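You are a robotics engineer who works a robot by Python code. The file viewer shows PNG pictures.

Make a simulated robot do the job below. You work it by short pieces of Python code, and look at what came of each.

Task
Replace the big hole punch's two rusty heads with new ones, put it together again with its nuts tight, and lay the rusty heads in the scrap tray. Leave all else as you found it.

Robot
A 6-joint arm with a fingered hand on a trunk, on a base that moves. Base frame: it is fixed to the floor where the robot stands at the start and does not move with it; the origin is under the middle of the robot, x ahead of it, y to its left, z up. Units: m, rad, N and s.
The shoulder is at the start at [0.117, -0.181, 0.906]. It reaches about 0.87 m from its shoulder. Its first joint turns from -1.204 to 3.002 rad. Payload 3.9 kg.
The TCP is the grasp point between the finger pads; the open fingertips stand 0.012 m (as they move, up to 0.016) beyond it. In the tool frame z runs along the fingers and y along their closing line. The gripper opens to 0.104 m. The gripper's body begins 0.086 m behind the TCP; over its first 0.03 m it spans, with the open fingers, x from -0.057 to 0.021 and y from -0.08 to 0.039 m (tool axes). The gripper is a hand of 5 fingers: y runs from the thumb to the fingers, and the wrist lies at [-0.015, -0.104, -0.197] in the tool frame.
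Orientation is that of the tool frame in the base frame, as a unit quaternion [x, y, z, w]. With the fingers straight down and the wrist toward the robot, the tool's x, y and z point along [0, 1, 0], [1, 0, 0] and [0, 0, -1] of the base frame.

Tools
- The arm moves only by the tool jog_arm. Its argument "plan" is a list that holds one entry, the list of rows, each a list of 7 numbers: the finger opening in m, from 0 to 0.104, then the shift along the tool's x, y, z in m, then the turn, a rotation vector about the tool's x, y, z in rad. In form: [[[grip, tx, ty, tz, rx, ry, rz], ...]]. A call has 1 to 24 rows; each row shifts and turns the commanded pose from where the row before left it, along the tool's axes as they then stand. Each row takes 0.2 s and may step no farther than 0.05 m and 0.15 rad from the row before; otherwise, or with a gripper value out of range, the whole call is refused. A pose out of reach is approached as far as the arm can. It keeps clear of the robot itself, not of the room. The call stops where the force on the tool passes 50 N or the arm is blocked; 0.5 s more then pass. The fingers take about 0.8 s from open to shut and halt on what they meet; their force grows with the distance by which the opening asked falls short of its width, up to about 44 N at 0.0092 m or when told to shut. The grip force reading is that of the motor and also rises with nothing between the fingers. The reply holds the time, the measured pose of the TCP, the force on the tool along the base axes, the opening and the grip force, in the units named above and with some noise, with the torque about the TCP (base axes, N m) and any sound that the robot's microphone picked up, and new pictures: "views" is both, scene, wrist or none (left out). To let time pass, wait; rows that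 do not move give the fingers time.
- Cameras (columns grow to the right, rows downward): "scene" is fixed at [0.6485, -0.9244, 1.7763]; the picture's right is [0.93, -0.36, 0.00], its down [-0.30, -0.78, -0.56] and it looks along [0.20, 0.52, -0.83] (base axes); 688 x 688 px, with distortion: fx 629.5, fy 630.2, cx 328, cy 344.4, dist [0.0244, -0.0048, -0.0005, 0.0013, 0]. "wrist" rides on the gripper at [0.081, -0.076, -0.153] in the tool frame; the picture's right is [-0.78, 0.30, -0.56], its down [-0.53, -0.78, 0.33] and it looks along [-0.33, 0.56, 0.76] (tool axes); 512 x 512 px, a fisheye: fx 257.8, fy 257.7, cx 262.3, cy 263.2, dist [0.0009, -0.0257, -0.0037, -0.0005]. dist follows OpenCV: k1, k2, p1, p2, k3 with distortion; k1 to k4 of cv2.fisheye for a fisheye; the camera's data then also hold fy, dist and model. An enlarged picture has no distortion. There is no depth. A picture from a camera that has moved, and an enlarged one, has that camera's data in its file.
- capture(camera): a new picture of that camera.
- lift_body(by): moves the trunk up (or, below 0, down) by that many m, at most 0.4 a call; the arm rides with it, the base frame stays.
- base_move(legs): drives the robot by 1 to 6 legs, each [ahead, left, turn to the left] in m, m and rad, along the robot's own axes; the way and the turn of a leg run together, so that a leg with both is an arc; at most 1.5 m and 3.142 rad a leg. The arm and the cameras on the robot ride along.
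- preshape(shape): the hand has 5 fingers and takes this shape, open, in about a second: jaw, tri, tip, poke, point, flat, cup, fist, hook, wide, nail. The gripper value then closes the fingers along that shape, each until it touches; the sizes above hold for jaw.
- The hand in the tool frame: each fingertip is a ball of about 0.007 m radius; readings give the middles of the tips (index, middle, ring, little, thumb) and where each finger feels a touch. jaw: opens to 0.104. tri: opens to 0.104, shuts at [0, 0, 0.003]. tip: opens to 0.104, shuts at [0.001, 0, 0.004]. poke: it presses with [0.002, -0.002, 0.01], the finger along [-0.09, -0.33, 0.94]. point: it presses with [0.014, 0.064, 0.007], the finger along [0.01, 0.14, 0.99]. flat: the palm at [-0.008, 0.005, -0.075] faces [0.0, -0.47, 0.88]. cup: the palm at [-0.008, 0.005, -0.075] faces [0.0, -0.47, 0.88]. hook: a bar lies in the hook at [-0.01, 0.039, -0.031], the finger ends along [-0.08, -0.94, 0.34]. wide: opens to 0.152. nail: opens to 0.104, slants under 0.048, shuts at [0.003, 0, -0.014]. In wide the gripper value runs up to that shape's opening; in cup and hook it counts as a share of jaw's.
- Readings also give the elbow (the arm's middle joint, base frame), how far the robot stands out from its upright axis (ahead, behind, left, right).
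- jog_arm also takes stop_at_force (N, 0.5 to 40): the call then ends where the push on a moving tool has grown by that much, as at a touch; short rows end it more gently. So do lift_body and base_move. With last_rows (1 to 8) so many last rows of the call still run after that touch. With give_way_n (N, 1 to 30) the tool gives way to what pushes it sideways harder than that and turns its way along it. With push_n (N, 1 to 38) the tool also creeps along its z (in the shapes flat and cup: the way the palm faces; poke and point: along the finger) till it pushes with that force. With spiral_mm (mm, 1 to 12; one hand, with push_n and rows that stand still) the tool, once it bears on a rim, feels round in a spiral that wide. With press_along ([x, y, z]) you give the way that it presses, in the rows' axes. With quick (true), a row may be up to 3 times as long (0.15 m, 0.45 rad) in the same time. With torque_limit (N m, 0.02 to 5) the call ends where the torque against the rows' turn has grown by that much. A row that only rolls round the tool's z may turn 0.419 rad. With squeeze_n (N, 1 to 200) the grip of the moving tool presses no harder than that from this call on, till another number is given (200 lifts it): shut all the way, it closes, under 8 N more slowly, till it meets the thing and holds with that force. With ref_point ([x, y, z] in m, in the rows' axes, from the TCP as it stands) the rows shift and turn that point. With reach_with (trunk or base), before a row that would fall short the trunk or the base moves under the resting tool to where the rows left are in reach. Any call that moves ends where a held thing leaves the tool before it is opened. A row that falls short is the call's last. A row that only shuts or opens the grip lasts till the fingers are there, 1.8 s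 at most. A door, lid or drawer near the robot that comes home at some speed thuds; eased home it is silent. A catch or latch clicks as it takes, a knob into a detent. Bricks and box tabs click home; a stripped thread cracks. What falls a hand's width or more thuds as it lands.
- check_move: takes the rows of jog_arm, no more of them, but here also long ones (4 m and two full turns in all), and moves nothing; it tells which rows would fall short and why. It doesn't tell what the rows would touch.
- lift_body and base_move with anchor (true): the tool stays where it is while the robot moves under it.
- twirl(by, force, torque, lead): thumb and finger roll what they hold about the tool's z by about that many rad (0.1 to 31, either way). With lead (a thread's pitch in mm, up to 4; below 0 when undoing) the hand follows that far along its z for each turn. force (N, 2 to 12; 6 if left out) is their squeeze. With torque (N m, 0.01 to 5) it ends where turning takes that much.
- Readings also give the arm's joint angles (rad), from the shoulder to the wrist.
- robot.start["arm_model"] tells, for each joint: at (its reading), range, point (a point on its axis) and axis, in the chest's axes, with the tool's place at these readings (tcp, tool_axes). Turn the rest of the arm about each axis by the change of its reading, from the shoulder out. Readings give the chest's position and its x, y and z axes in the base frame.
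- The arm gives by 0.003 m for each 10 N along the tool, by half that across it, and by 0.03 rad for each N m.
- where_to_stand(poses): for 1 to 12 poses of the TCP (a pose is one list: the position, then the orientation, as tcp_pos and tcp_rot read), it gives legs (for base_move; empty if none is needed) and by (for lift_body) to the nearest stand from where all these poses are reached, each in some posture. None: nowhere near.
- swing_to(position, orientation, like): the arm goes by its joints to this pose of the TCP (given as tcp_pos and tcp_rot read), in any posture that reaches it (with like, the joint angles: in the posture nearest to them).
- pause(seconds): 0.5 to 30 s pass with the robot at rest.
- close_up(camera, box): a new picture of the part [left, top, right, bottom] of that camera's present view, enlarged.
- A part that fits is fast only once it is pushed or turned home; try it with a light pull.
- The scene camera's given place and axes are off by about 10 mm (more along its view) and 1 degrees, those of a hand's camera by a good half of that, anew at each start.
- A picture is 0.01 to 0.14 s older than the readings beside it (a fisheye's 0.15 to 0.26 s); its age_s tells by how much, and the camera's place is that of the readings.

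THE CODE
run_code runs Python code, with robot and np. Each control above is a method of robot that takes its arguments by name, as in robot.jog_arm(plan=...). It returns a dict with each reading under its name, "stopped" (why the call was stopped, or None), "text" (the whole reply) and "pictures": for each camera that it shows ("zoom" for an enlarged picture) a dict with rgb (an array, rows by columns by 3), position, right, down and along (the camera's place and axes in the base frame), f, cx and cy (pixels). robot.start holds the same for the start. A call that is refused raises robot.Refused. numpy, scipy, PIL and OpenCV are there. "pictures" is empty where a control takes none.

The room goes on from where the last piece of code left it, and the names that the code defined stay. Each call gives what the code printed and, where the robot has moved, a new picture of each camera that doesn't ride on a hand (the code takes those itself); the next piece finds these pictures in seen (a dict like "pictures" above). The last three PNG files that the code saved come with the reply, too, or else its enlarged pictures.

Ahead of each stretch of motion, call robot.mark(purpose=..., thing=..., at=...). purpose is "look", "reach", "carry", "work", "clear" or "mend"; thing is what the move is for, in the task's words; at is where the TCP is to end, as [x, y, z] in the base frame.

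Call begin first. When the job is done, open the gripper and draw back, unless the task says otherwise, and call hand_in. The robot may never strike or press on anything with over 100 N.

Request:
begin()

```text
The code runs in /workdir/runs/start0.
clock: 0.0
tcp_pos: [0.3677, -0.2443, 1.0183]
tcp_rot: [0.707, 0.707, 0.0, -0.001]
force: [0.6, -0.7, -0.9]
ft_torque: [-0.03, -0.02, 0.0]
grip_width: 0.1034
grip_force: 0.1
shape: jaw
fingertips: [[0.0062, 0.0573, 0.0027], [-0.0104, 0.0591, 0.0043], [-0.0275, 0.059, 0.0007], [-0.0429, 0.0564, -0.0198], [0.0006, -0.0589, 0.0014]]
joint angles: [1.035, 2.487, 0.0, 2.037, -0.723, 1.169, -2.841]
elbow: [-0.0088, -0.3822, 1.1427]
trunk travel left (down, up): [-0.05, 0.407]
robot x, y, heading: [-0.0005, -0.0025, -0.001]
stands out: [0.443, 0.284, 0.284, 0.461]
chest position: [0.0828, -0.002, 0.9218]
chest axes: [[0.9089, 0.0012, -0.4169], [0.0, 1.0, 0.003], [0.4169, -0.0027, 0.9089]]
at 0 s; pictures: scene
```

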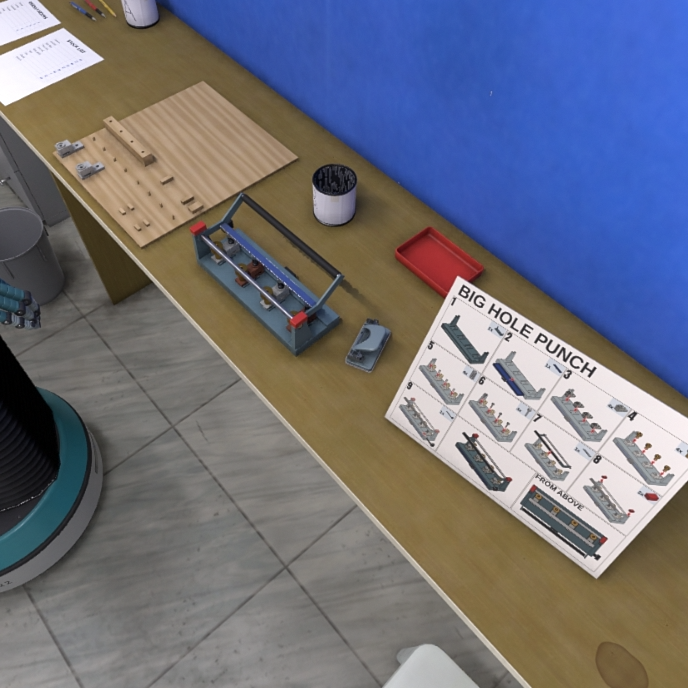

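```python
from PIL import Image
print(robot.start.keys())
for k,v in robot.start.items():
    if k not in ('pictures',): print(k, v)
s=robot.start['pictures']['scene']
print({k:v for k,v in s.items() if k!='rgb'})
def save(r,name,cam='zoom'):
    Image.fromarray(r['pictures'][cam]['rgb']).save(name)
r=robot.close_up(camera='scene',box=[380,270,688,580]); save(r,'a.png')
print({k:v for k,v in r['pictures']['zoom'].items() if k!='rgb'}, r['pictures']['zoom']['rgb'].shape)
r=robot.close_up(camera='scene',box=[180,180,360,360]); save(r,'b.png')
r=robot.close_up(camera='scene',box=[45,75,245,275]); save(r,'c.png')
```

```text
dict_keys(['stopped', 'text', 'clock', 'tcp_pos', 'tcp_rot', 'force', 'ft_torque', 'grip_width', 'grip_force', 'shape', 'fingertips', 'joint angles', 'elbow', 'trunk travel left (down, up)', 'robot x, y, heading', 'stands out', 'chest position', 'chest axes', 'pictures', 'arm_model'])
stopped None
text clock: 0.0
tcp_pos: [0.3677, -0.2443, 1.0183]
tcp_rot: [0.707, 0.707, 0.0, -0.001]
force: [0.6, -0.7, -0.9]
ft_torque: [-0.03, -0.02, 0.0]
grip_width: 0.1034
grip_force: 0.1
shape: jaw
fingertips: [[0.0062, 0.0573, 0.0027], [-0.0104, 0.0591, 0.0043], [-0.0275, 0.059, 0.0007], [-0.0429, 0.0564, -0.0198], [0.0006, -0.0589, 0.0014]]
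joint angles: [1.035, 2.487, 0.0, 2.037, -0.723, 1.169, -2.841]
elbow: [-0.0088, -0.3822, 1.1427]
trunk travel left (down, up): [-0.05, 0.407]
robot x, y, heading: [-0.0005, -0.0025, -0.001]
stands out: [0.443, 0.284, 0.284, 0.461]
chest position: [0.0828, -0.002, 0.9218]
chest axes: [[0.9089, 0.0012, -0.4169], [0.0, 1.0, 0.003], [0.4169, -0.0027, 0.9089]]
clock 0.0
tcp_pos [0.3677, -0.2443, 1.0183]
tcp_rot [0.707, 0.707, 0.0, -0.001]
force [0.6, -0.7, -0.9]
ft_torque [-0.03, -0.02, 0.0]
grip_width 0.1034
grip_force 0.1
shape jaw
fingertips [[0.0062, 0.0573, 0.0027], [-0.0104, 0.0591, 0.0043], [-0.0275, 0.059, 0.0007], [-0.0429, 0.0564, -0.0198], [0.0006, -0.0589, 0.0014]]
joint angles [1.035, 2.487, 0.0, 2.037, -0.723, 1.169, -2.841]
elbow [-0.0088, -0.3822, 1.1427]
trunk travel left (down, up) [-0.05, 0.407]
robot x, y, heading [-0.0005, -0.0025, -0.001]
stands out [0.443, 0.284, 0.284, 0.461]
chest position [0.0828, -0.002, 0.9218]
chest axes [[0.9089, 0.0012, -0.4169], [0.0, 1.0, 0.003], [0.4169, -0.0027, 0.9089]]
arm_model {'at': [1.03568, 2.48779, 0.0, 2.0368, -0.72169, 1.16937, -2.8414], 'range': [[-1.15192, 2.96706], [-0.40143, 2.56563], [0.0, 0.0], [0.03491, 2.51327], [-2.86234, 2.86234], [-2.00713, 2.00713], [-3.00197, 3.00197]], 'point': [[0.0377, -0.1089, 0.0007], [0.0376, -0.1786, 0.0009], [-0.0303, -0.2388, 0.0411], [-0.1736, -0.3792, 0.1607], [-0.1112, -0.3688, 0.24], [0.0371, -0.2534, 0.3448], [0.0855, -0.2536, 0.3186]], 'axis': [[-0.0012, -1.0, 0.0027], [-0.5083, -0.0017, -0.8612], [0.0, 0.0, 0.0], [-0.5228, 0.7952, 0.307], [0.7616, 0.274, 0.5873], [-0.1394, 0.9543, -0.2643], [0.8801, -0.0029, -0.4747]], 'slides': [False, False, False, False, False, False, False], 'tcp': [0.2144, -0.2392, 0.209], 'tool_axes': [[0.001, 1.0, -0.0043], [0.9088, 0.0009, 0.4172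], [0.4172, -0.0043, -0.9088]]}
{'position': array([ 0.6485, -0.9244,  1.7763]), 'right': array([ 0.9345, -0.3559,  0.    ]), 'down': array([-0.2951, -0.7751, -0.5587]), 'along': array([ 0.1988,  0.5221, -0.8294]), 'f': 629.5, 'cx': 328.0, 'cy': 344.4, 'fy': 630.2, 'dist': array([ 0.0244, -0.0048, -0.0005,  0.0013,  0.    ]), 'model': 'radial', 'age_s': 0.084}
{'position': array([ 0.6485, -0.9244,  1.7763]), 'right': array([ 0.9345, -0.3559,  0.    ]), 'down': array([-0.2951, -0.7751, -0.5587]), 'along': array([ 0.1988,  0.5221, -0.8294]), 'f': 1402.0, 'cx': -110.6, 'cy': 165.4, 'age_s': 0.084} (688, 688, 3)
at 0 s; pictures: a.png, b.png, c.png
```

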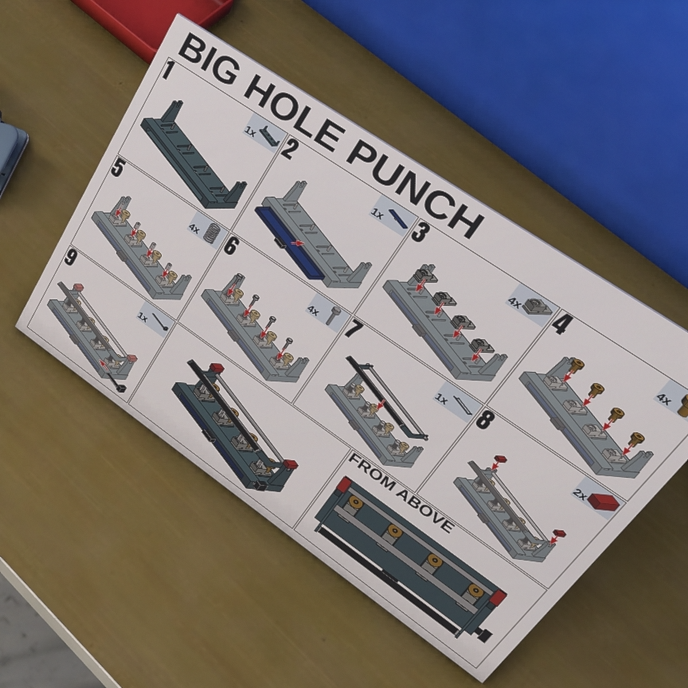

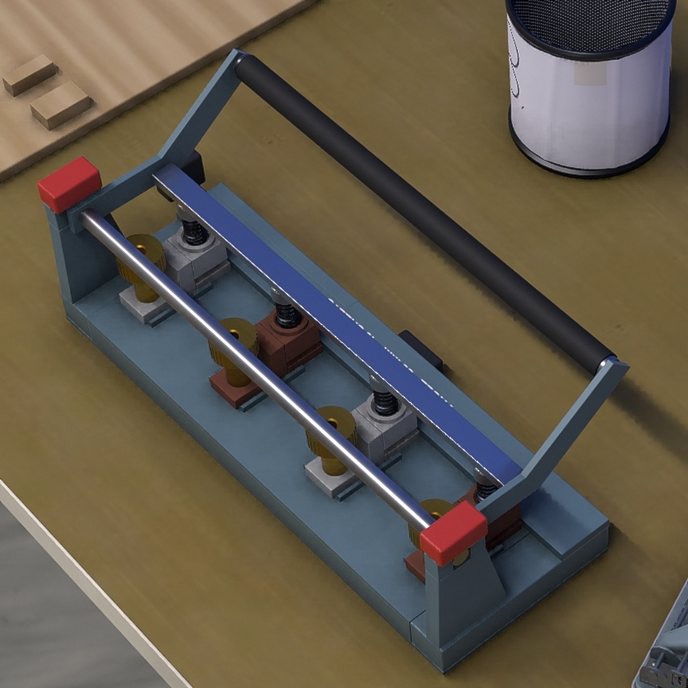

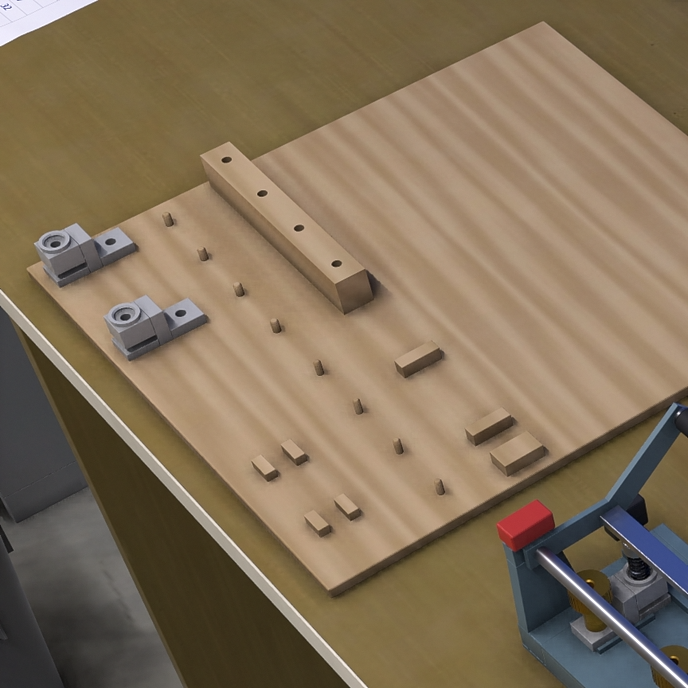

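```python
r=robot.close_up(camera='scene',box=[430,295,550,415]); save(r,'a.png')
r=robot.close_up(camera='scene',box=[540,360,688,500]); save(r,'b.png')
r=robot.close_up(camera='scene',box=[385,345,505,465]); save(r,'c.png')
```

```text
at 0 s; pictures: a.png, b.png, c.png
```

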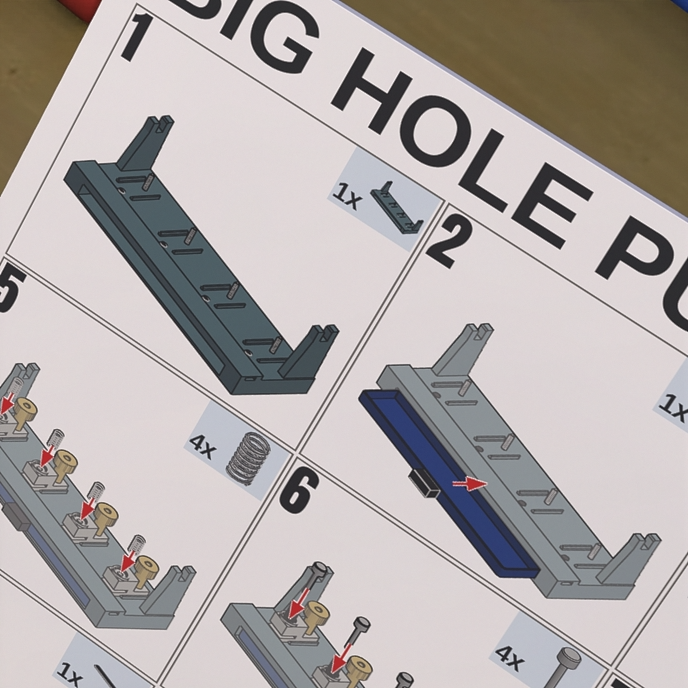

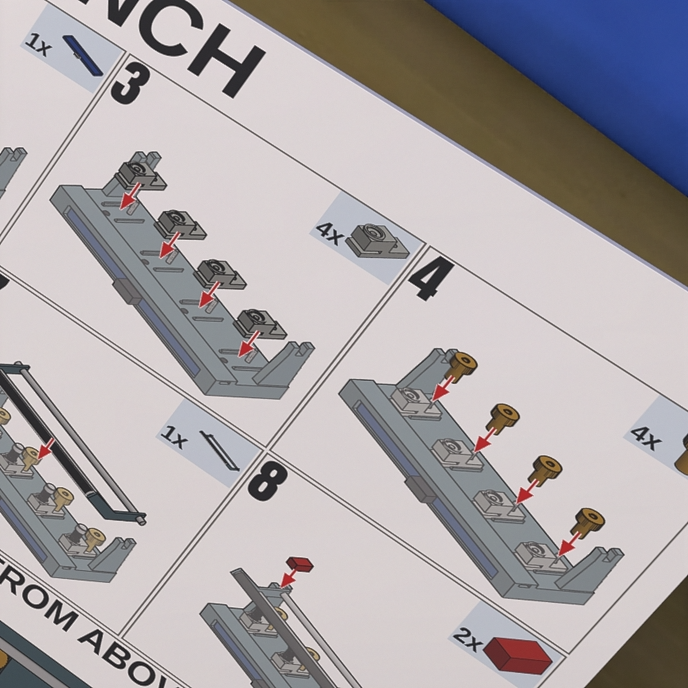

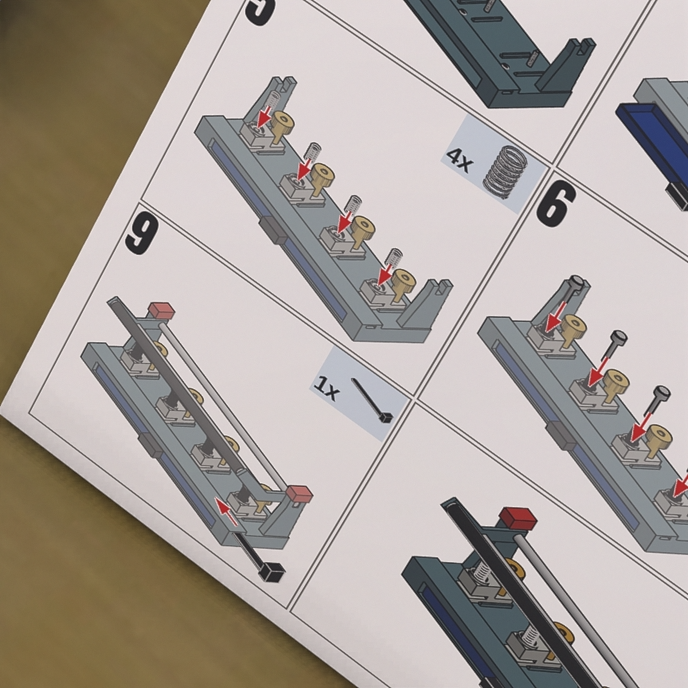

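```python
r=robot.close_up(camera='scene',box=[450,385,570,505]); save(r,'a.png')
r=robot.close_up(camera='scene',box=[515,410,670,565]); save(r,'b.png')
r=robot.close_up(camera='scene',box=[510,460,630,580]); save(r,'c.png')
```

```text
at 0 s; pictures: a.png, b.png, c.png
```

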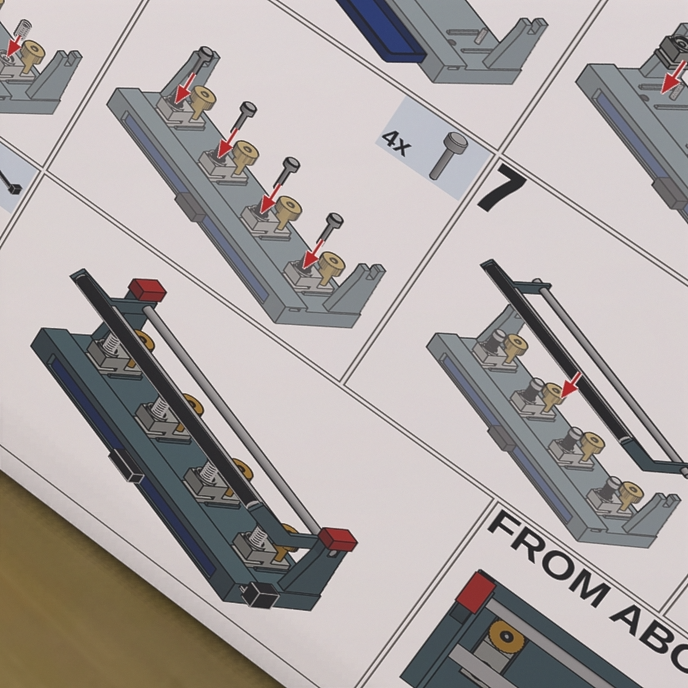

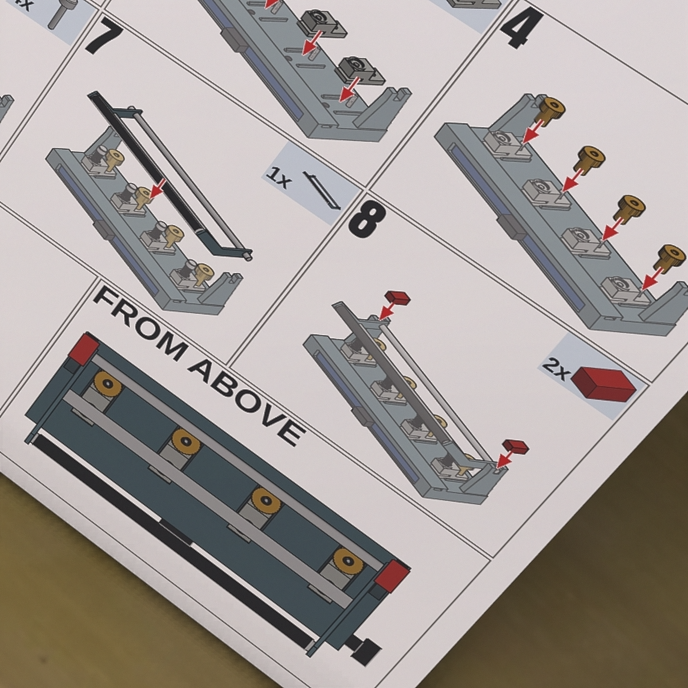

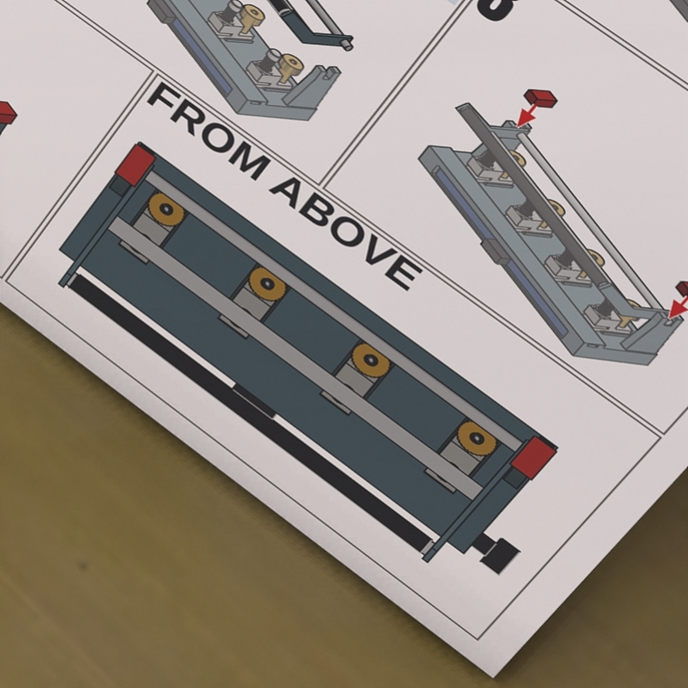

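```python
r=robot.close_up(camera='scene',box=[185,205,285,305]); save(r,'a.png')
r=robot.close_up(camera='scene',box=[250,260,350,360]); save(r,'b.png')
r=robot.capture(camera='wrist'); save(r,'c.png','wrist')
print({k:v for k,v in r['pictures']['wrist'].items() if k!='rgb'})
print(r.keys())
```

```text
{'position': array([ 0.2899, -0.1642,  1.1722]), 'right': array([ 0.2969, -0.7771,  0.5549]), 'down': array([-0.7779, -0.534 , -0.3315]), 'along': array([ 0.5538, -0.3333, -0.7631]), 'f': 257.8, 'cx': 262.3, 'cy': 263.2, 'fy': 257.7, 'dist': array([ 0.0009, -0.0257, -0.0037, -0.0005]), 'model': 'fisheye', 'age_s': 0.216}
dict_keys(['stopped', 'text', 'taken', 'pictures'])
at 0 s; pictures: a.png, b.png, c.png
```

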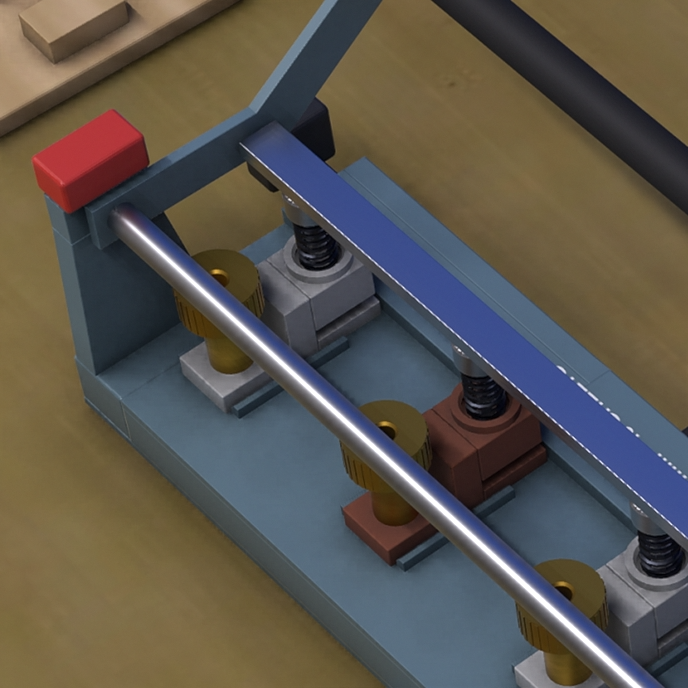

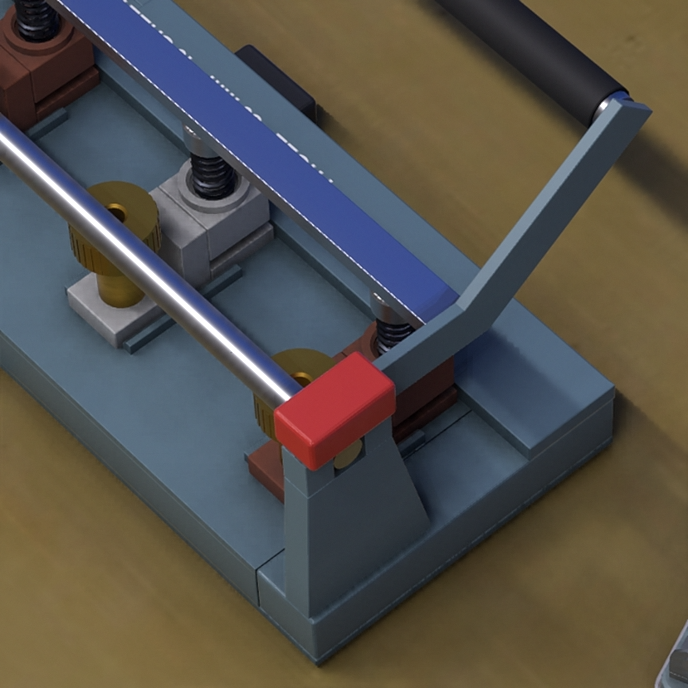

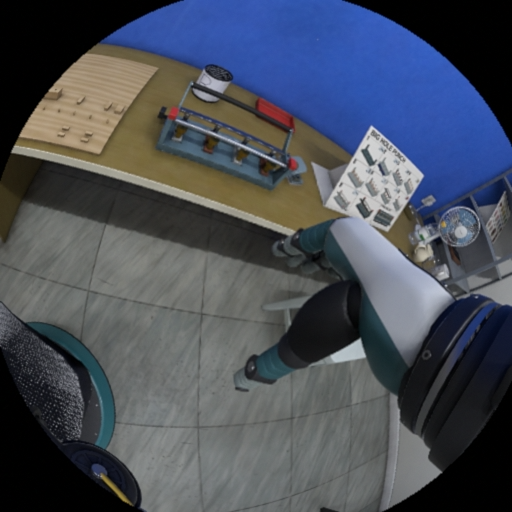

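```python
import cv2, pickle
from scipy.spatial.transform import Rotation as Rot
PICS={}
def zoom(cam,box,name):
    r=robot.close_up(camera=cam,box=[int(b) for b in box]); p=r['pictures']['zoom']; p['cam']=cam
    PICS[name]=p; Image.fromarray(p['rgb']).save(name+'.png'); return p
def ray(p,u,v):
    if p.get('model')=='fisheye':
        K=np.array([[p['f'],0,p['cx']],[0,p['fy'],p['cy']],[0,0,1]])
        x,y=cv2.fisheye.undistortPoints(np.array([[[u,v]]],float),K,np.array(p['dist'],float))[0,0]
    elif p.get('model')=='radial':
        K=np.array([[p['f'],0,p['cx']],[0,p['fy'],p['cy']],[0,0,1]])
        x,y=cv2.undistortPoints(np.array([[[u,v]]],float),K,np.array(p['dist'],float))[0,0]
    else:
        x=(u-p['cx'])/p['f']; y=(v-p['cy'])/p['f']
    d=np.array(p['along'])+x*np.array(p['right'])+y*np.array(p['down'])
    return np.array(p['position'],float), d/np.linalg.norm(d)
def tri(obs):
    A=np.zeros((3,3));b=np.zeros(3);rs=[]
    for n,u,v in obs:
        o,d=ray(PICS[n],u,v);M=np.eye(3)-np.outer(d,d);A+=M;b+=M@o;rs.append((o,M))
    X=np.linalg.solve(A,b)
    return X,[round(float(np.linalg.norm(M@(X-o))),4) for o,M in rs]
def onz(n,u,v,z):
    o,d=ray(PICS[n],u,v); return o+d*(z-o[2])/d[2]
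np.set_printoptions(precision=4,suppress=True,linewidth=160)
p=zoom('wrist',[150,60,320,230],'w0a'); print({k:v for k,v in p.items() if k!='rgb'})
p=zoom('wrist',[10,40,170,200],'w0b'); print({k:v for k,v in p.items() if k!='rgb'})
p=zoom('scene',[180,180,360,360],'s0a');print({k:v for k,v in p.items() if k!='rgb'})
```

```text
{'position': array([ 0.2899, -0.1642,  1.1722]), 'right': array([ 0.2969, -0.7771,  0.5549]), 'down': array([-0.7779, -0.534 , -0.3315]), 'along': array([ 0.5538, -0.3333, -0.7631]), 'f': 503.1, 'cx': 340.1, 'cy': 577.3, 'age_s': 0.216, 'cam': 'wrist'}
{'position': array([ 0.2899, -0.1642,  1.1722]), 'right': array([ 0.2969, -0.7771,  0.5549]), 'down': array([-0.7779, -0.534 , -0.3315]), 'along': array([ 0.5538, -0.3333, -0.7631]), 'f': 272.0, 'cx': 583.1, 'cy': 583.1, 'age_s': 0.216, 'cam': 'wrist'}
{'position': array([ 0.6485, -0.9244,  1.7763]), 'right': array([ 0.9345, -0.3559,  0.    ]), 'down': array([-0.2951, -0.7751, -0.5587]), 'along': array([ 0.1988,  0.5221, -0.8294]), 'f': 2407.0, 'cx': 565.7, 'cy': 627.5, 'age_s': 0.084, 'cam': 'scene'}
at 0 s; pictures: w0a.png, w0b.png, s0a.png
```

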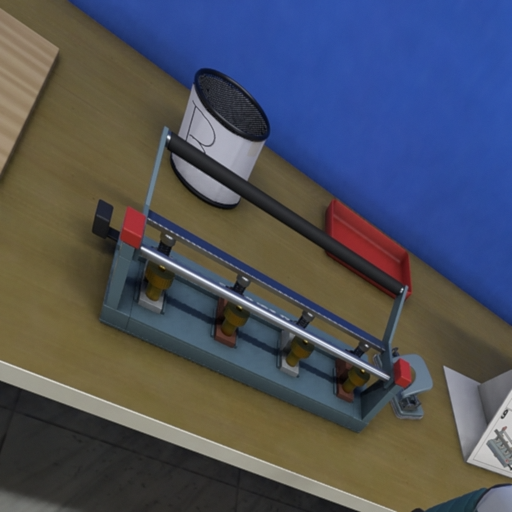

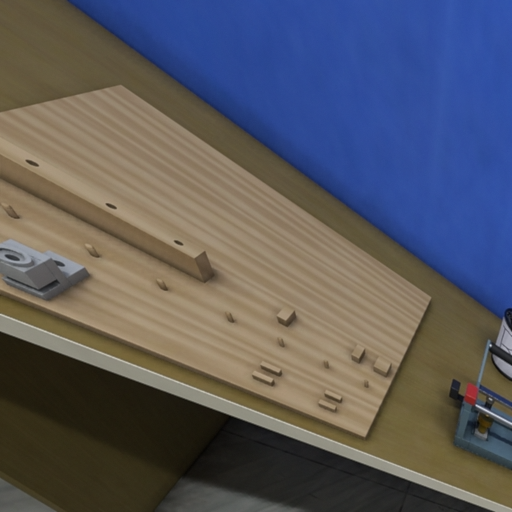

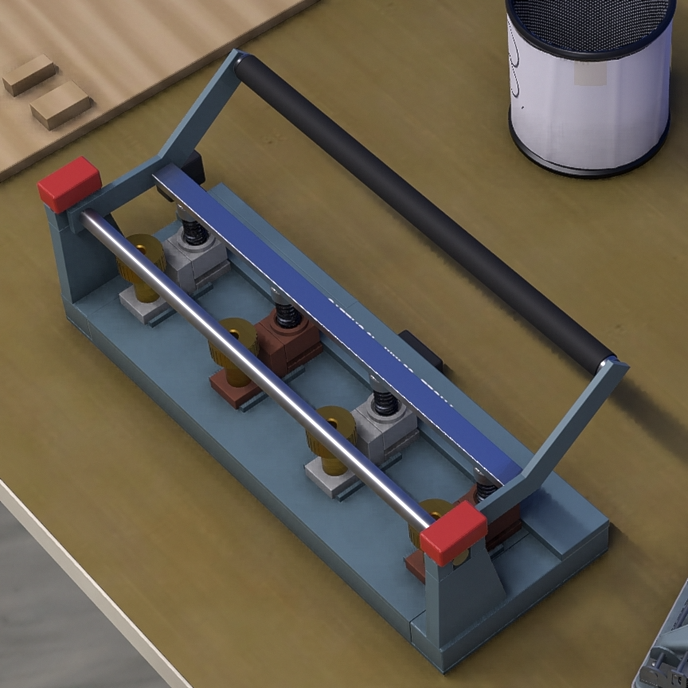

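```python
p=zoom('scene',[45,75,245,275],'s0b')
pts={
'base_near_left':[('w0a',99,320),('s0a',67,318)],
'base_near_right':[('w0a',358,432),('s0a',444,674)],
'capL':[('w0a',134,222),('s0a',69,178)],
'capR':[('w0a',403,370),('s0a',453,525)],
'handleL':[('w0a',166,128),('s0a',236,50)],
'handleR':[('w0a',407,288),('s0a',622,364)],
'board_nr':[('w0b',367,435),('s0b',331,594)],
'board_fl':[('w0b',122,86),('s0b',543,22)],
'hole4':[('w0b',179,242),('s0b',337,264)],
'hole3':[('w0b',111,206),('s0b',299,228)],
'hole2':[('w0b',32,163),('s0b',262,193)],
'head2':[('w0b',13,257),('s0b',125,316)],
}
for k,v in pts.items(): print(k,*tri(v))
PICS['s0']=robot.start['pictures']['scene']
```

```text
base_near_left [0.7009 0.0011 0.7501] [0.0135, 0.0135]
base_near_right [ 0.819  -0.2936  0.7493] [0.0116, 0.0116]
capL [0.7218 0.0023 0.8513] [0.013, 0.013]
capR [ 0.8336 -0.2803  0.8506] [0.0122, 0.0122]
handleL [0.8274 0.0372 0.8746] [0.0137, 0.0137]
handleR [ 0.9381 -0.2355  0.8725] [0.0132, 0.0132]
board_nr [0.5999 0.0804 0.7579] [0.0116, 0.0116]
board_fl [0.8843 0.6377 0.7394] [0.0145, 0.0145]
hole4 [0.6705 0.3649 0.7733] [0.0134, 0.0134]
hole3 [0.654  0.4166 0.77  ] [0.0136, 0.0136]
hole2 [0.6373 0.4674 0.768 ] [0.0136, 0.0136]
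head2 [0.5245 0.3685 0.7689] [0.0136, 0.0136]
at 0 s; pictures: s0b.png
```

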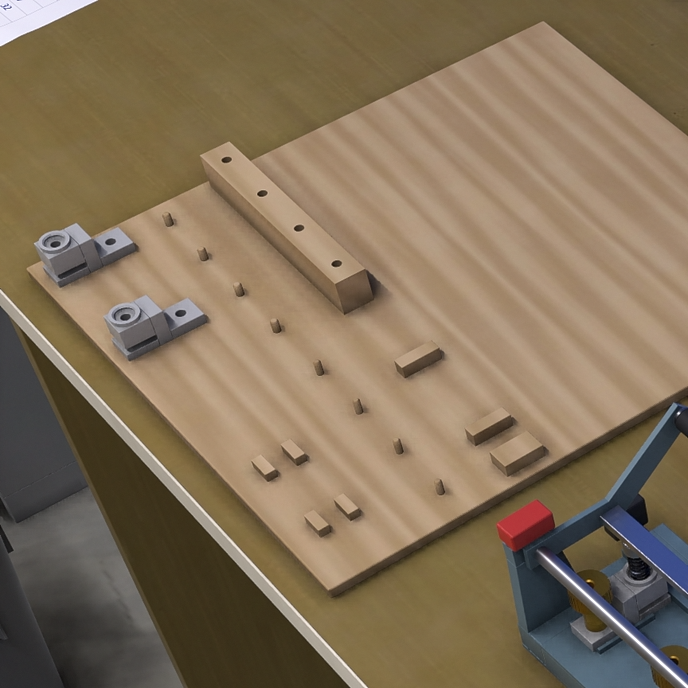

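```python
for n,uv,z in [('edge1',(55,170),.745),('edge2',(240,372),.745),('edge3',(528,685),.745),('tray1',(396,252),.765),('tray2',(430,227),.765),('tray3',(484,268),.765),('cup',(335,178),.83),('small',(368,345),.77),('sheetA',(386,418),.745),('sheetTop',(458,277),.93),('legfoot',(112,303),0.0),('bin',(20,240),0.3),('board_nl',(53,152),.75),('board_nr',(141,246),.75),('board_fr',(298,158),.75),('board_fl',(203,81),.75),('wall',(400,185),.745),('stool',(430,650),.45),('robotbase',(100,470),.2)]:
    print(n,onz('s0',*uv,z))
for n,uv,z in [('capL',(69,178),.85),('capR',(453,525),.85)]: print(n,onz('s0a',*uv,z))
p=zoom('scene',[0,150,200,350],'t1')
p=zoom('scene',[0,260,90,350],'t2')
p=zoom('scene',[380,205,500,325],'t3')
```

```text
edge1 [0.46   0.4326 0.745 ]
edge2 [ 0.7152 -0.2747  0.745 ]
edge3 [ 0.9541 -0.9291  0.745 ]
tray1 [ 1.1122 -0.1165  0.765 ]
tray2 [ 1.2126 -0.076   0.765 ]
tray3 [ 1.2662 -0.2237  0.765 ]
cup [1.0464 0.0777 0.83  ]
small [ 0.9612 -0.3197  0.77  ]
sheetA [ 0.9371 -0.4646  0.745 ]
sheetTop [ 1.1134 -0.3401  0.93  ]
legfoot [0.4199 0.6323 0.    ]
bin [0.2323 0.7236 0.3   ]
board_nl [0.4651 0.4941 0.75  ]
board_nr [0.6037 0.1102 0.75  ]
board_fr [1.0212 0.2613 0.75  ]
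board_fl [0.8833 0.6481 0.75  ]
wall [1.2174 0.0899 0.745 ]
stool [ 0.898  -0.8144  0.45  ]
robotbase [ 0.3174 -0.092   0.2   ]
capL [0.7265 0.0214 0.85  ]
capR [ 0.8412 -0.267   0.85  ]
at 0 s; pictures: t1.png, t2.png, t3.png
```

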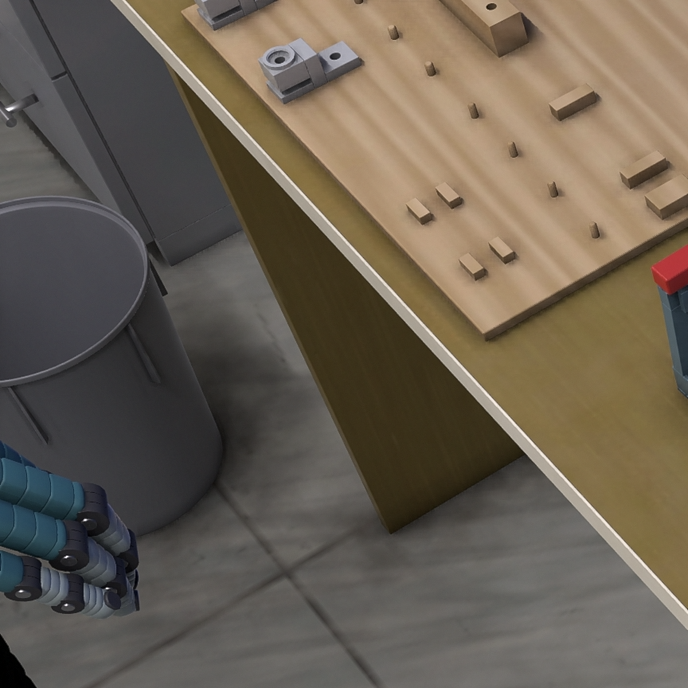

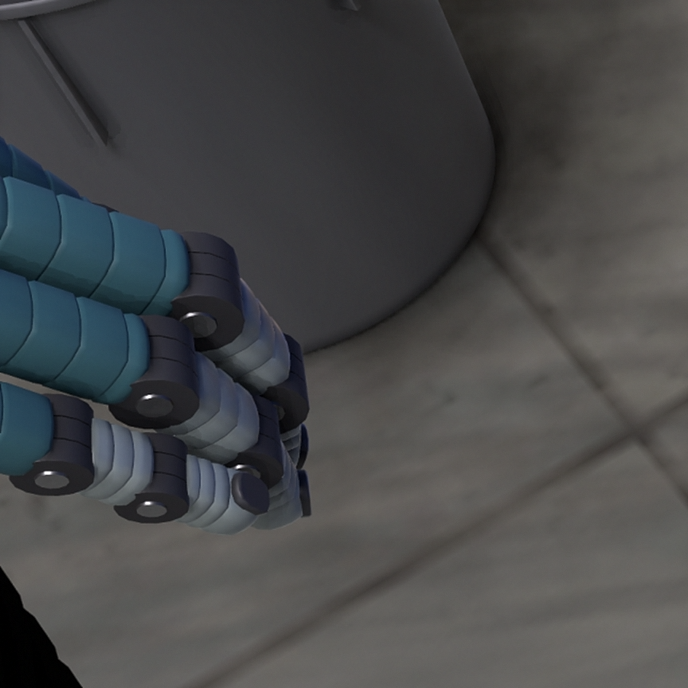

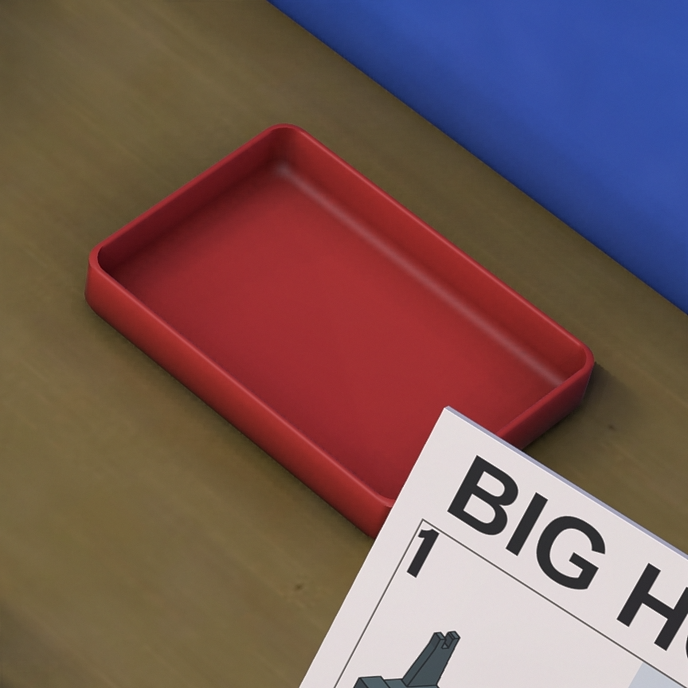

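```python
from scipy.optimize import least_squares
AM=robot.start['arm_model']
q_at=np.array(AM['at']);PT=np.array(AM['point']);AX=np.array(AM['axis']);RNG=np.array(AM['range'])
def fk_chest(q):
    R=np.eye(3);t=np.zeros(3);pts=[]
    for i in range(7):
        pts.append(R@PT[i]+t)
        if i==2: continue
        Ri=Rot.from_rotvec(AX[i]/np.linalg.norm(AX[i])*(q[i]-q_at[i])).as_matrix()
        t=R@(PT[i]-Ri@PT[i])+t; R=R@Ri
    return R@np.array(AM['tcp'])+t, R@np.array(AM['tool_axes']).T, pts
st=robot.start
C0=np.array(st['chest position']);CR0=np.array(st['chest axes']).T
p,R,_=fk_chest(np.array(st['joint angles']))
print(C0+CR0@p, '\n',CR0@R)
print(C0+CR0.T@p)
```

```text
[ 0.365  -0.2417  1.0214] 
 [[-0.0009  0.9999  0.0002]
 [ 1.      0.0009 -0.0017]
 [-0.0016  0.0002 -1.    ]]
[ 0.1906 -0.2408  1.2018]
at 0 s; pictures: none, as the robot has not moved
```

```python
TH=0.348
def e12(th=None):
    th=TH if th is None else th
    return np.array([np.cos(th),np.sin(th),0]),np.array([-np.sin(th),np.cos(th),0])
def T(a,b,z):
    e1,e2=e12(); return a*e1+b*e2+np.array([0,0,z])
def Ti(p):
    e1,e2=e12(); return np.array([p@e1,p@e2,p[2]])
def Rdown(yaw):
    y=np.array([np.cos(yaw),np.sin(yaw),0]);z=np.array([0,0,-1.]);return np.stack([np.cross(y,z),y,z],1)
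idx=[0,1,3,4,5,6]
def ik(p,R,C,CR,q0):
    pc=CR.T@(p-C);Rc=CR.T@R
    def f(x):
        q=np.zeros(7);q[idx]=x;pp,RR,_=fk_chest(q)
        return np.r_[pp-pc,0.2*Rot.from_matrix(RR@Rc.T).as_rotvec()]
    x0=np.clip(np.array(q0)[idx],RNG[idx,0]+1e-3,RNG[idx,1]-1e-3)
    s=least_squares(f,x0,bounds=(RNG[idx,0],RNG[idx,1]),max_nfev=60)
    q=np.zeros(7);q[idx]=s.x
    return q,np.linalg.norm(s.fun)
def chest_at(a,b,h):
    Rz=Rot.from_euler('z',h).as_matrix(); return T(a,b,0)+Rz@C0, Rz@CR0
def follow(p0,y0,p1,y1,C,CR,q,n=8):
    for t in np.linspace(0,1,n+1)[1:]:
        q,e=ik(p0+(p1-p0)*t,Rdown(y0+(y1-y0)*t),C,CR,q)
    return q,e
targets={'capL':(0.69,-0.235,0.85),'capR':(0.70,-0.545,0.85),'head2':(0.745,-0.35,0.785),'head4':(0.75,-0.51,0.785),'new1':(0.63,0.28,0.77),'new2':(0.63,0.185,0.77),'tray':(1.04,-0.55,0.77),'lever':(0.87,0.08,0.78),'rack':(0.76,0.12,0.79),'peg':(0.69,-0.05,0.77)}
C,CR=chest_at(0.26,-0.08,TH)
p0=C+CR@fk_chest(q_at)[0]
for k,v in targets.items():
    print(k)
    for yaw in [-180,-135,-90,-45,0,45,90,135,180]:
        q,e=follow(p0,TH,T(*v),TH+np.radians(yaw),C,CR,q_at)
        if e<0.002: print('   ',yaw,q[idx].round(2),'elbow',Ti(C+CR@fk_chest(q)[2][3]).round(2))
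```

```text
capL
capR
    -180 [-0.02  2.34  1.24 -0.88  1.98 -0.26] elbow [ 0.5 -0.5  1.1]
    -135 [ 0.15  2.38  1.54 -1.22  1.78 -0.79] elbow [ 0.47 -0.49  1.13]
    -90 [ 0.47  2.19  1.84 -1.59  1.61 -1.33] elbow [ 0.4  -0.53  1.1 ]
head2
    0 [ 0.41  2.21  2.17 -1.52  0.68 -2.33] elbow [ 0.41 -0.53  1.1 ]
head4
    -180 [-0.27  2.46  1.2  -0.7   1.8  -0.24] elbow [ 0.57 -0.47  1.08]
    -135 [-0.12  2.53  1.49 -1.05  1.56 -0.72] elbow [ 0.54 -0.45  1.12]
    -90 [ 0.12  2.43  1.8  -1.44  1.29 -1.15] elbow [ 0.48 -0.48  1.14]
    -45 [ 0.76  1.59  1.98 -2.01  1.61 -2.03] elbow [ 0.4  -0.59  0.92]
new1
new2
tray
lever
rack
peg
at 0 s; pictures: none, as the robot has not moved
```

```python
rng=np.random.default_rng(0)
def rodr(k,a):
    K=np.array([[0,-k[2],k[1]],[k[2],0,-k[0]],[-k[1],k[0],0]]);return np.eye(3)+np.sin(a)*K+(1-np.cos(a))*K@K
AXn=AX/np.maximum(np.linalg.norm(AX,axis=1,keepdims=True),1e-9)
TCP0=np.array(AM['tcp']);TA0=Rot.from_matrix(np.array(AM['tool_axes']).T).as_matrix()
def fkJ(q):
    R=np.eye(3);t=np.zeros(3);P=[];A=[]
    for i in idx:
        P.append(R@PT[i]+t);A.append(R@AXn[i])
        Ri=rodr(AXn[i],q[i]-q_at[i]);t=R@(PT[i]-Ri@PT[i])+t;R=R@Ri
    p=R@TCP0+t;P=np.array(P);A=np.array(A)
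    return p,R@TA0,np.r_[np.cross(A,p-P).T,0.2*A.T],P
def ik(p,R,C,CR,q0,lim=True,it=40):
    pc=CR.T@(p-C);Rc=CR.T@R;q=np.array(q0,float)
    for _ in range(it):
        pp,RR,J,_p=fkJ(q)
        e=np.r_[pc-pp,0.2*cv2.Rodrigues(Rc@RR.T)[0].ravel()]
        if np.linalg.norm(e)<1e-5:break
        d=np.linalg.solve(J.T@J+1e-5*np.eye(6),J.T@e);d*=min(1,0.5/max(1e-9,abs(d).max()))
        q[idx]+=d
        if lim:q=np.clip(q,RNG[:,0],RNG[:,1])
    return q,np.linalg.norm(e)
def allik(p,R,C,CR,n=14):
    S=[]
    for i in range(n):
        q0=rng.uniform(RNG[:,0],RNG[:,1]);q,e=ik(p,R,C,CR,q0,lim=False)
        if e<1e-3:
            mid=RNG.mean(1);q=(q-mid+np.pi)%(2*np.pi)-np.pi+mid
            if not any(np.abs(q-s).max()<0.05 for s in S):S.append(q)
    return S
import time;t=time.time()
for k in ['capL','new1','lever','tray']:
  for yaw in [-90,0,90]:
    print(k,yaw)
    for q in allik(T(*targets[k]),Rdown(TH+np.radians(yaw)),C,CR,20):
        ok=np.all(q>=RNG[:,0])and np.all(q<=RNG[:,1])
        if q[3]>0: print('   ',ok,q[idx].round(2),Ti(C+CR@fkJ(q)[3][2]).round(2))
print(time.time()-t)
```

```text
capL -90
    False [ 1.27 -1.    2.34  0.94  1.85 -2.93] [0.53 0.02 0.81]
    False [ 1.3  -0.68  1.96 -1.83 -2.18  0.47] [ 0.59 -0.05  0.76]
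    False [ 0.42  3.56  2.12 -0.26  1.03 -1.43] [ 0.41 -0.13  1.21]
capL 0
    False [ 0.58  2.85  2.38 -0.83  0.36 -2.49] [ 0.36 -0.36  1.22]
    False [ 3.58 -0.42  4.24  0.7  -0.53 -0.37] [ 0.35 -0.13  1.21]
    False [ 0.66  3.12  2.73  1.37 -0.02  1.76] [ 0.33 -0.27  1.24]
    False [ 1.46 -0.46  2.37 -0.92 -2.6  -0.66] [ 0.65 -0.11  0.78]
    False [ 1.47  0.32  2.39 -2.38  2.7  -2.56] [ 0.66 -0.37  0.77]
    False [ 0.59  3.57  2.36 -2.15 -0.45 -0.74] [ 0.36 -0.12  1.21]
    False [-1.53  3.57  4.24  2.48 -2.52 -0.34] [ 0.65 -0.12  0.77]
    False [0.66 3.29 2.73 1.62 0.14 1.59] [ 0.33 -0.21  1.23]
    False [ 3.56  0.3   4.22  2.58  0.47 -2.82] [ 0.35 -0.36  1.22]
capL 90
    False [ 0.28  3.    2.01 -2.56 -1.07 -1.9 ] [ 0.46 -0.31  1.23]
    False [ 1.34  0.57  2.31  2.01 -2.13  0.  ] [ 0.62 -0.44  0.76]
    False [ 1.38  0.39  1.91 -1.53  2.32  2.72] [ 0.64 -0.39  0.75]
    True [ 0.27  2.44  2.12 -0.06  0.9   1.51] [ 0.45 -0.47  1.15]
new1 -90
new1 0
new1 90
lever -90
lever 0
    False [ 1.15 -0.92  1.66  2.22  1.7   3.07] [0.53 0.   0.77]
    False [ 1.2  -1.06  1.29 -1.04 -1.56  0.24] [0.51 0.03 0.81]
    False [ 0.02 -2.05  1.33 -2.35 -0.66  0.36] [0.47 0.03 1.04]
    False [0.08 4.09 1.69 1.12 0.52 2.95] [0.47 0.01 1.08]
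lever 90
    True [ 1.52 -0.4   1.07 -2.68  1.93  2.13] [ 0.66 -0.13  0.79]
    False [-0.35  3.62  1.4   1.19  1.04  1.23] [ 0.6  -0.11  1.1 ]
    False [ 1.51 -0.64  1.25  0.29 -2.04 -0.86] [ 0.63 -0.06  0.81]
    False [-0.39  3.72  0.98 -2.07 -1.15 -1.49] [ 0.6  -0.08  1.07]
tray -90
tray 0
    True [ 1.9   0.41  0.44  0.28 -1.32 -0.38] [ 0.68 -0.39  0.91]
    True [ 1.99  0.59  0.14 -2.76  1.17  2.5 ] [ 0.65 -0.44  0.93]
    False [-0.9   2.74  0.2  -2.96 -1.   -0.48] [ 0.68 -0.39  0.95]
    True [ 2.11  0.4   0.05  0.22 -1.13 -0.45] [ 0.68 -0.39  0.97]
    True [-0.83  2.54  0.42  0.24  0.88  2.41] [ 0.65 -0.45  0.96]
    True [ 2.03  0.59  0.07 -2.78  1.14  2.48] [ 0.65 -0.44  0.94]
tray 90
2.562441349029541
at 0 s; pictures: none, as the robot has not moved
```

```python
def rodrV(k,a):
    K=np.array([[0,-k[2],k[1]],[k[2],0,-k[0]],[-k[1],k[0],0]]);return np.eye(3)+np.sin(a)[:,None,None]*K+(1-np.cos(a))[:,None,None]*(K@K)
def fkV(Q):
    n=len(Q);R=np.tile(np.eye(3),(n,1,1));t=np.zeros((n,3));P=[];A=[]
    for i in idx:
        P.append(R@PT[i]+t);A.append(R@AXn[i])
        Ri=rodrV(AXn[i],Q[:,i]-q_at[i]);t=np.einsum('nij,nj->ni',R,PT[i]-Ri@PT[i])+t;R=R@Ri
    p=R@TCP0+t;P=np.stack(P,1);A=np.stack(A,1)
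    J=np.concatenate([np.cross(A,p[:,None]-P),0.2*A],2).transpose(0,2,1)
    return p,R@TA0,J,P
def ikV(pc,Rc,Q0,it=40,margin=0.05):
    Q=Q0.copy()
    for _ in range(it):
        pp,RR,J,P=fkV(Q)
        e=np.concatenate([pc-pp,0.2*Rot.from_matrix(Rc@RR.transpose(0,2,1)).as_rotvec()],1)
        JT=J.transpose(0,2,1)
        d=np.linalg.solve(JT@J+1e-4*np.eye(6),JT@e[:,:,None])[:,:,0]
        d*=np.minimum(1,0.4/np.maximum(1e-9,abs(d).max(1)))[:,None]
        Q[:,idx]=np.clip(Q[:,idx]+d,RNG[idx,0]+margin,RNG[idx,1]-margin)
    return Q,np.linalg.norm(e,axis=1),P,J
C=np.array([0,0,1.33]);CR=np.eye(3)
for q in allik(np.array([0.52,-0.3,0.8]),Rdown(0.2),C,CR,40):
    ok=np.all(q>=RNG[:,0])and np.all(q<=RNG[:,1])
    if ok: print(ok,q[idx].round(2),(C+CR@fkJ(q)[3][2]).round(2))
xs=np.arange(0.75,0.1,-0.05);ys=np.arange(0.25,-0.8,-0.05)
X,Y=np.meshgrid(xs,ys,indexing='ij')
def rmap(zs,z,yaw,seeds):
    pc=np.stack([X.ravel(),Y.ravel(),np.full(X.size,z-zs)],1);Rc=np.tile(Rdown(yaw),(len(pc),1,1));out=[]
    for s in seeds:
        Q,e,P,J=ikV(pc,Rc,np.tile(s,(len(pc),1)));out.append(((e<1e-3)&(Q[:,1]<1.5)&(Q[:,5]*s[5]>0)).reshape(X.shape))
    return out
seeds=[np.array([0.5,0.3,0,1.2,0,-1,0.]),np.array([0.5,0.3,0,1.2,2.4,1,-2.4]),np.array([0.5,0.3,0,1.2,-2.4,1,2.4])]
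for zs in [1.33,1.2]:
  print('zs',zs,'cols y from .25 to -.75')
  M=[rmap(zs,0.79,np.radians(y),seeds) for y in (-120,-90,-45,0,45,90)]
  for i,x in enumerate(xs):
    print('%.2f '%x+' | '.join(''.join('#' if m[0][i,j] else ('o' if (m[1][i,j] or m[2][i,j]) else '.') for j in range(len(ys))) for m in M))
```

```text
True [ 0.16  0.24  1.47  0.4  -1.   -0.27] [ 0.12 -0.26  1.02]
True [ 0.17  0.48  1.22 -2.37  0.84  2.65] [ 0.12 -0.33  1.05]
zs 1.33 cols y from .25 to -.75
0.75 ..................... | ..................... | ..................... | ..................... | ..................... | .....................
0.70 ..................... | ..................... | ..................... | ..................... | ..................... | .....................
0.65 ..................... | ..................... | .......o####......... | .....########........ | ..................... | .....................
0.60 ..................... | ..................... | .....oo########...... | ....o.#########...... | ...o########......... | .....................
0.55 ..................... | .......o#######o..... | ......oo#########.... | .......#########..... | ....o#########....... | ....######...........
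0.50 .......o#######...... | .......o#########.... | .......o##########... | .......##########.... | .....o#########...... | ..oo########.........
0.45 ......oo#########.... | .......oo#########... | .......oo##########.. | ........##########... | .....o##########..... | ..ooo#########.......
0.40 .......o.#########... | ........o##########.. | .......oo###########. | ........###########.. | .....o###########.... | ...oo##########......
0.35 .........##########.. | ........oo##########. | ........o###########. | ........###########.. | .....oo##########.... | ...ooo##########.....
0.30 ........o.##########. | .........o########### | ........oo########### | ........###########.. | .....oo###########... | ....oo###########....
0.25 ........o.########### | .........o########### | ........oo########### | .........###########. | .....oo###########... | ....oo###########....
0.20 .........o########### | .........o########### | ........oo########### | .........#####...oo.. | .....oo#######o###... | ....ooo##########....
0.15 .........o########### | .........oo########## | ........oo#####...... | .........###......oo. | .....oo#####o..ooo... | ....ooo###########...
zs 1.2 cols y from .25 to -.75
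0.75 ..................... | ..................... | ..................... | ..................... | ..................... | .....................
0.70 ..................... | ..................... | ......o#######....... | ......########....... | .....#####........... | .....................
0.65 ..................... | .........o##o........ | ......oo########..... | .......########...... | ....o########........ | .....................
0.60 .........oooo........ | ......oo########..... | ......oo##########... | .......##########.... | .....#########....... | ....#######..........
0.55 ........########..... | .......oo#########... | .......oo##########.. | ........##########... | .....o##########..... | ..ooo########........
0.50 .............#####... | ........o##########.. | .......oo###########. | ........###########.. | .....o###########.... | ...oo##########......
0.45 ...............####.. | ........o.##########. | ........oo########### | ........###########.. | ......o##########.... | ...oooooo#######.....
0.40 ................####. | ..........########### | ........oo########### | .........######oo###. | ......o###########... | ....ooooo########....
0.35 .................#### | .........o########### | ........oo#####.....# | .........####.....o#. | ......o#####o..o###.. | ....ooooo########....
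0.30 ................##### | .........o.#####....# | ..........####......o | ...........#.......o# | ......ooo##.......#.. | .....ooo##########...
0.25 ...............#...## | ...........####...... | ...........##........ | ....................# | ......ooo.........#.. | .....ooo###.....o#...
0.20 ..............#...... | ...........###....... | ..................... | ....................o | ..................o.. | .....ooooo.......o#..
0.15 ..................... | ...........##........ | ..................... | ....................o | ...................#. | .....oooo.........#..
at 0 s; pictures: none, as the robot has not moved
```

```python
for n,uv,z in [('restA',(332,515),.758),('restB',(278,459),.758),('peg8',(439,483),.765),('peg7',(397,441),.765),('peg6',(358,401),.765),('peg5',(319,363),.765),('peg4',(276,321),.765),('peg3',(238,285),.765),('hole4',(337,264),.78),('hole3',(299,228),.78),('new2',(125,316),.775),('new1',(55,242),.775),('blk',(418,353),.765)]:
    print(n,Ti(onz('s0b',*uv,z)))
TG={'capL':((0.69,-0.235,0.85),[0]),'capR':((0.70,-0.545,0.85),[0]),'rA':((0.64,-0.05,0.77),[0]),'rB':((0.64,0.02,0.77),[0]),
'lev0':((0.745,-0.39,0.835),[0]),'lev1':((0.87,0.06,0.77),[0]),'pin4':((0.755,-0.51,0.82),[-20,0,20]),'h4':((0.755,-0.51,0.785),[90]),'h2':((0.745,-0.35,0.785),[90]),
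'hole3':((0.76,0.17,0.79),[0,20,45,70]),'peg3':((0.69,0.17,0.77),[0,20,45,70]),'peg8':((0.69,-0.06,0.77),[0,20,45])}
res=[]
import itertools
cands=list(itertools.product([0.24,0.28,0.32],np.arange(-0.05,0.26,0.05),[0,10,20,30,40],[1.25,1.33]))
pcs=[];Rcs=[];lab=[]
for ci,(a0,b0,h,zs) in enumerate(cands):
    Rz=Rot.from_euler('z',TH+np.radians(h)).as_matrix();C=T(a0,b0,zs)
    for k,(v,yy) in TG.items():
        for y in yy:
            pcs.append(Rz.T@(T(*v)-C));Rcs.append(Rz.T@Rdown(TH+np.radians(y)));lab.append((ci,k,y))
Q,e,P,J=ikV(np.array(pcs),np.array(Rcs),np.tile(seeds[0],(len(pcs),1)),margin=0.08)
ok=(e<1e-3)&(Q[:,1]<1.35)&(Q[:,5]<-0.25)&(Q[:,3]>0.3)
from collections import defaultdict
D=defaultdict(set)
for l,o in zip(lab,ok):
    if o:D[l[0]].add(l[1])
for ci in sorted(D,key=lambda c:-len(D[c]))[:25]: print(np.round(cands[ci],2),set(TG)-D[ci])
```

```text
restA [ 0.6371 -0.0572  0.758 ]
restB [0.6371 0.0103 0.758 ]
peg8 [ 0.7026 -0.0849  0.765 ]
peg7 [ 0.7029 -0.0339  0.765 ]
peg6 [0.7037 0.0156 0.765 ]
peg5 [0.7034 0.0649 0.765 ]
peg4 [0.7032 0.1211 0.765 ]
peg3 [0.7024 0.1711 0.765 ]
hole4 [0.7597 0.1268 0.78  ]
hole3 [0.7598 0.1776 0.78  ]
new2 [0.6235 0.1811 0.775 ]
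new1 [0.624  0.2831 0.775 ]
blk [0.7598 0.0295 0.765 ]
[ 0.24  0.1  10.    1.33] {'h2', 'h4'}
[ 0.24  0.15 10.    1.25] {'h2', 'capL', 'h4'}
[ 0.28  0.15 10.    1.33] {'h2', 'h4', 'capR'}
[ 0.32  0.15 10.    1.33] {'h2', 'h4', 'capR'}
[ 0.24 -0.05 30.    1.33] {'lev0', 'h4', 'capR', 'rB'}
[ 0.24  0.   20.    1.33] {'peg3', 'h4', 'capR', 'rB'}
[ 0.24  0.   30.    1.33] {'lev0', 'h4', 'capR', 'pin4'}
[ 0.24  0.05 20.    1.33] {'h2', 'h4', 'capR', 'rB'}
[ 0.24  0.1  20.    1.25] {'capL', 'lev0', 'h4', 'capR'}
[ 0.24  0.1  20.    1.33] {'h2', 'lev0', 'h4', 'capR'}
[ 0.24  0.15 10.    1.33] {'h2', 'h4', 'capR', 'pin4'}
[0.24 0.2  0.   1.25] {'h2', 'h4', 'capR', 'pin4'}
[0.24 0.2  0.   1.33] {'h2', 'h4', 'capR', 'pin4'}
[ 0.24  0.2  10.    1.33] {'h2', 'h4', 'capR', 'pin4'}
[0.24 0.25 0.   1.25] {'h2', 'h4', 'capR', 'pin4'}
[ 0.28  0.05 10.    1.33] {'peg3', 'h4', 'rB', 'hole3'}
[ 0.28  0.1  10.    1.33] {'h2', 'peg3', 'h4', 'rB'}
[0.28 0.2  0.   1.33] {'h2', 'h4', 'capR', 'pin4'}
[ 0.28  0.2  10.    1.33] {'h2', 'h4', 'capR', 'pin4'}
[0.28 0.25 0.   1.33] {'h2', 'h4', 'capR', 'pin4'}
[0.32 0.2  0.   1.33] {'h2', 'h4', 'capR', 'pin4'}
[0.32 0.25 0.   1.33] {'h2', 'h4', 'capR', 'pin4'}
[ 0.24 -0.05 40.    1.33] {'lev0', 'h4', 'pin4', 'capL', 'capR'}
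[ 0.24  0.   10.    1.33] {'hole3', 'rA', 'h4', 'peg3', 'rB'}
[ 0.24  0.   40.    1.33] {'lev0', 'h4', 'pin4', 'capL', 'capR'}
at 0 s; pictures: none, as the robot has not moved
```

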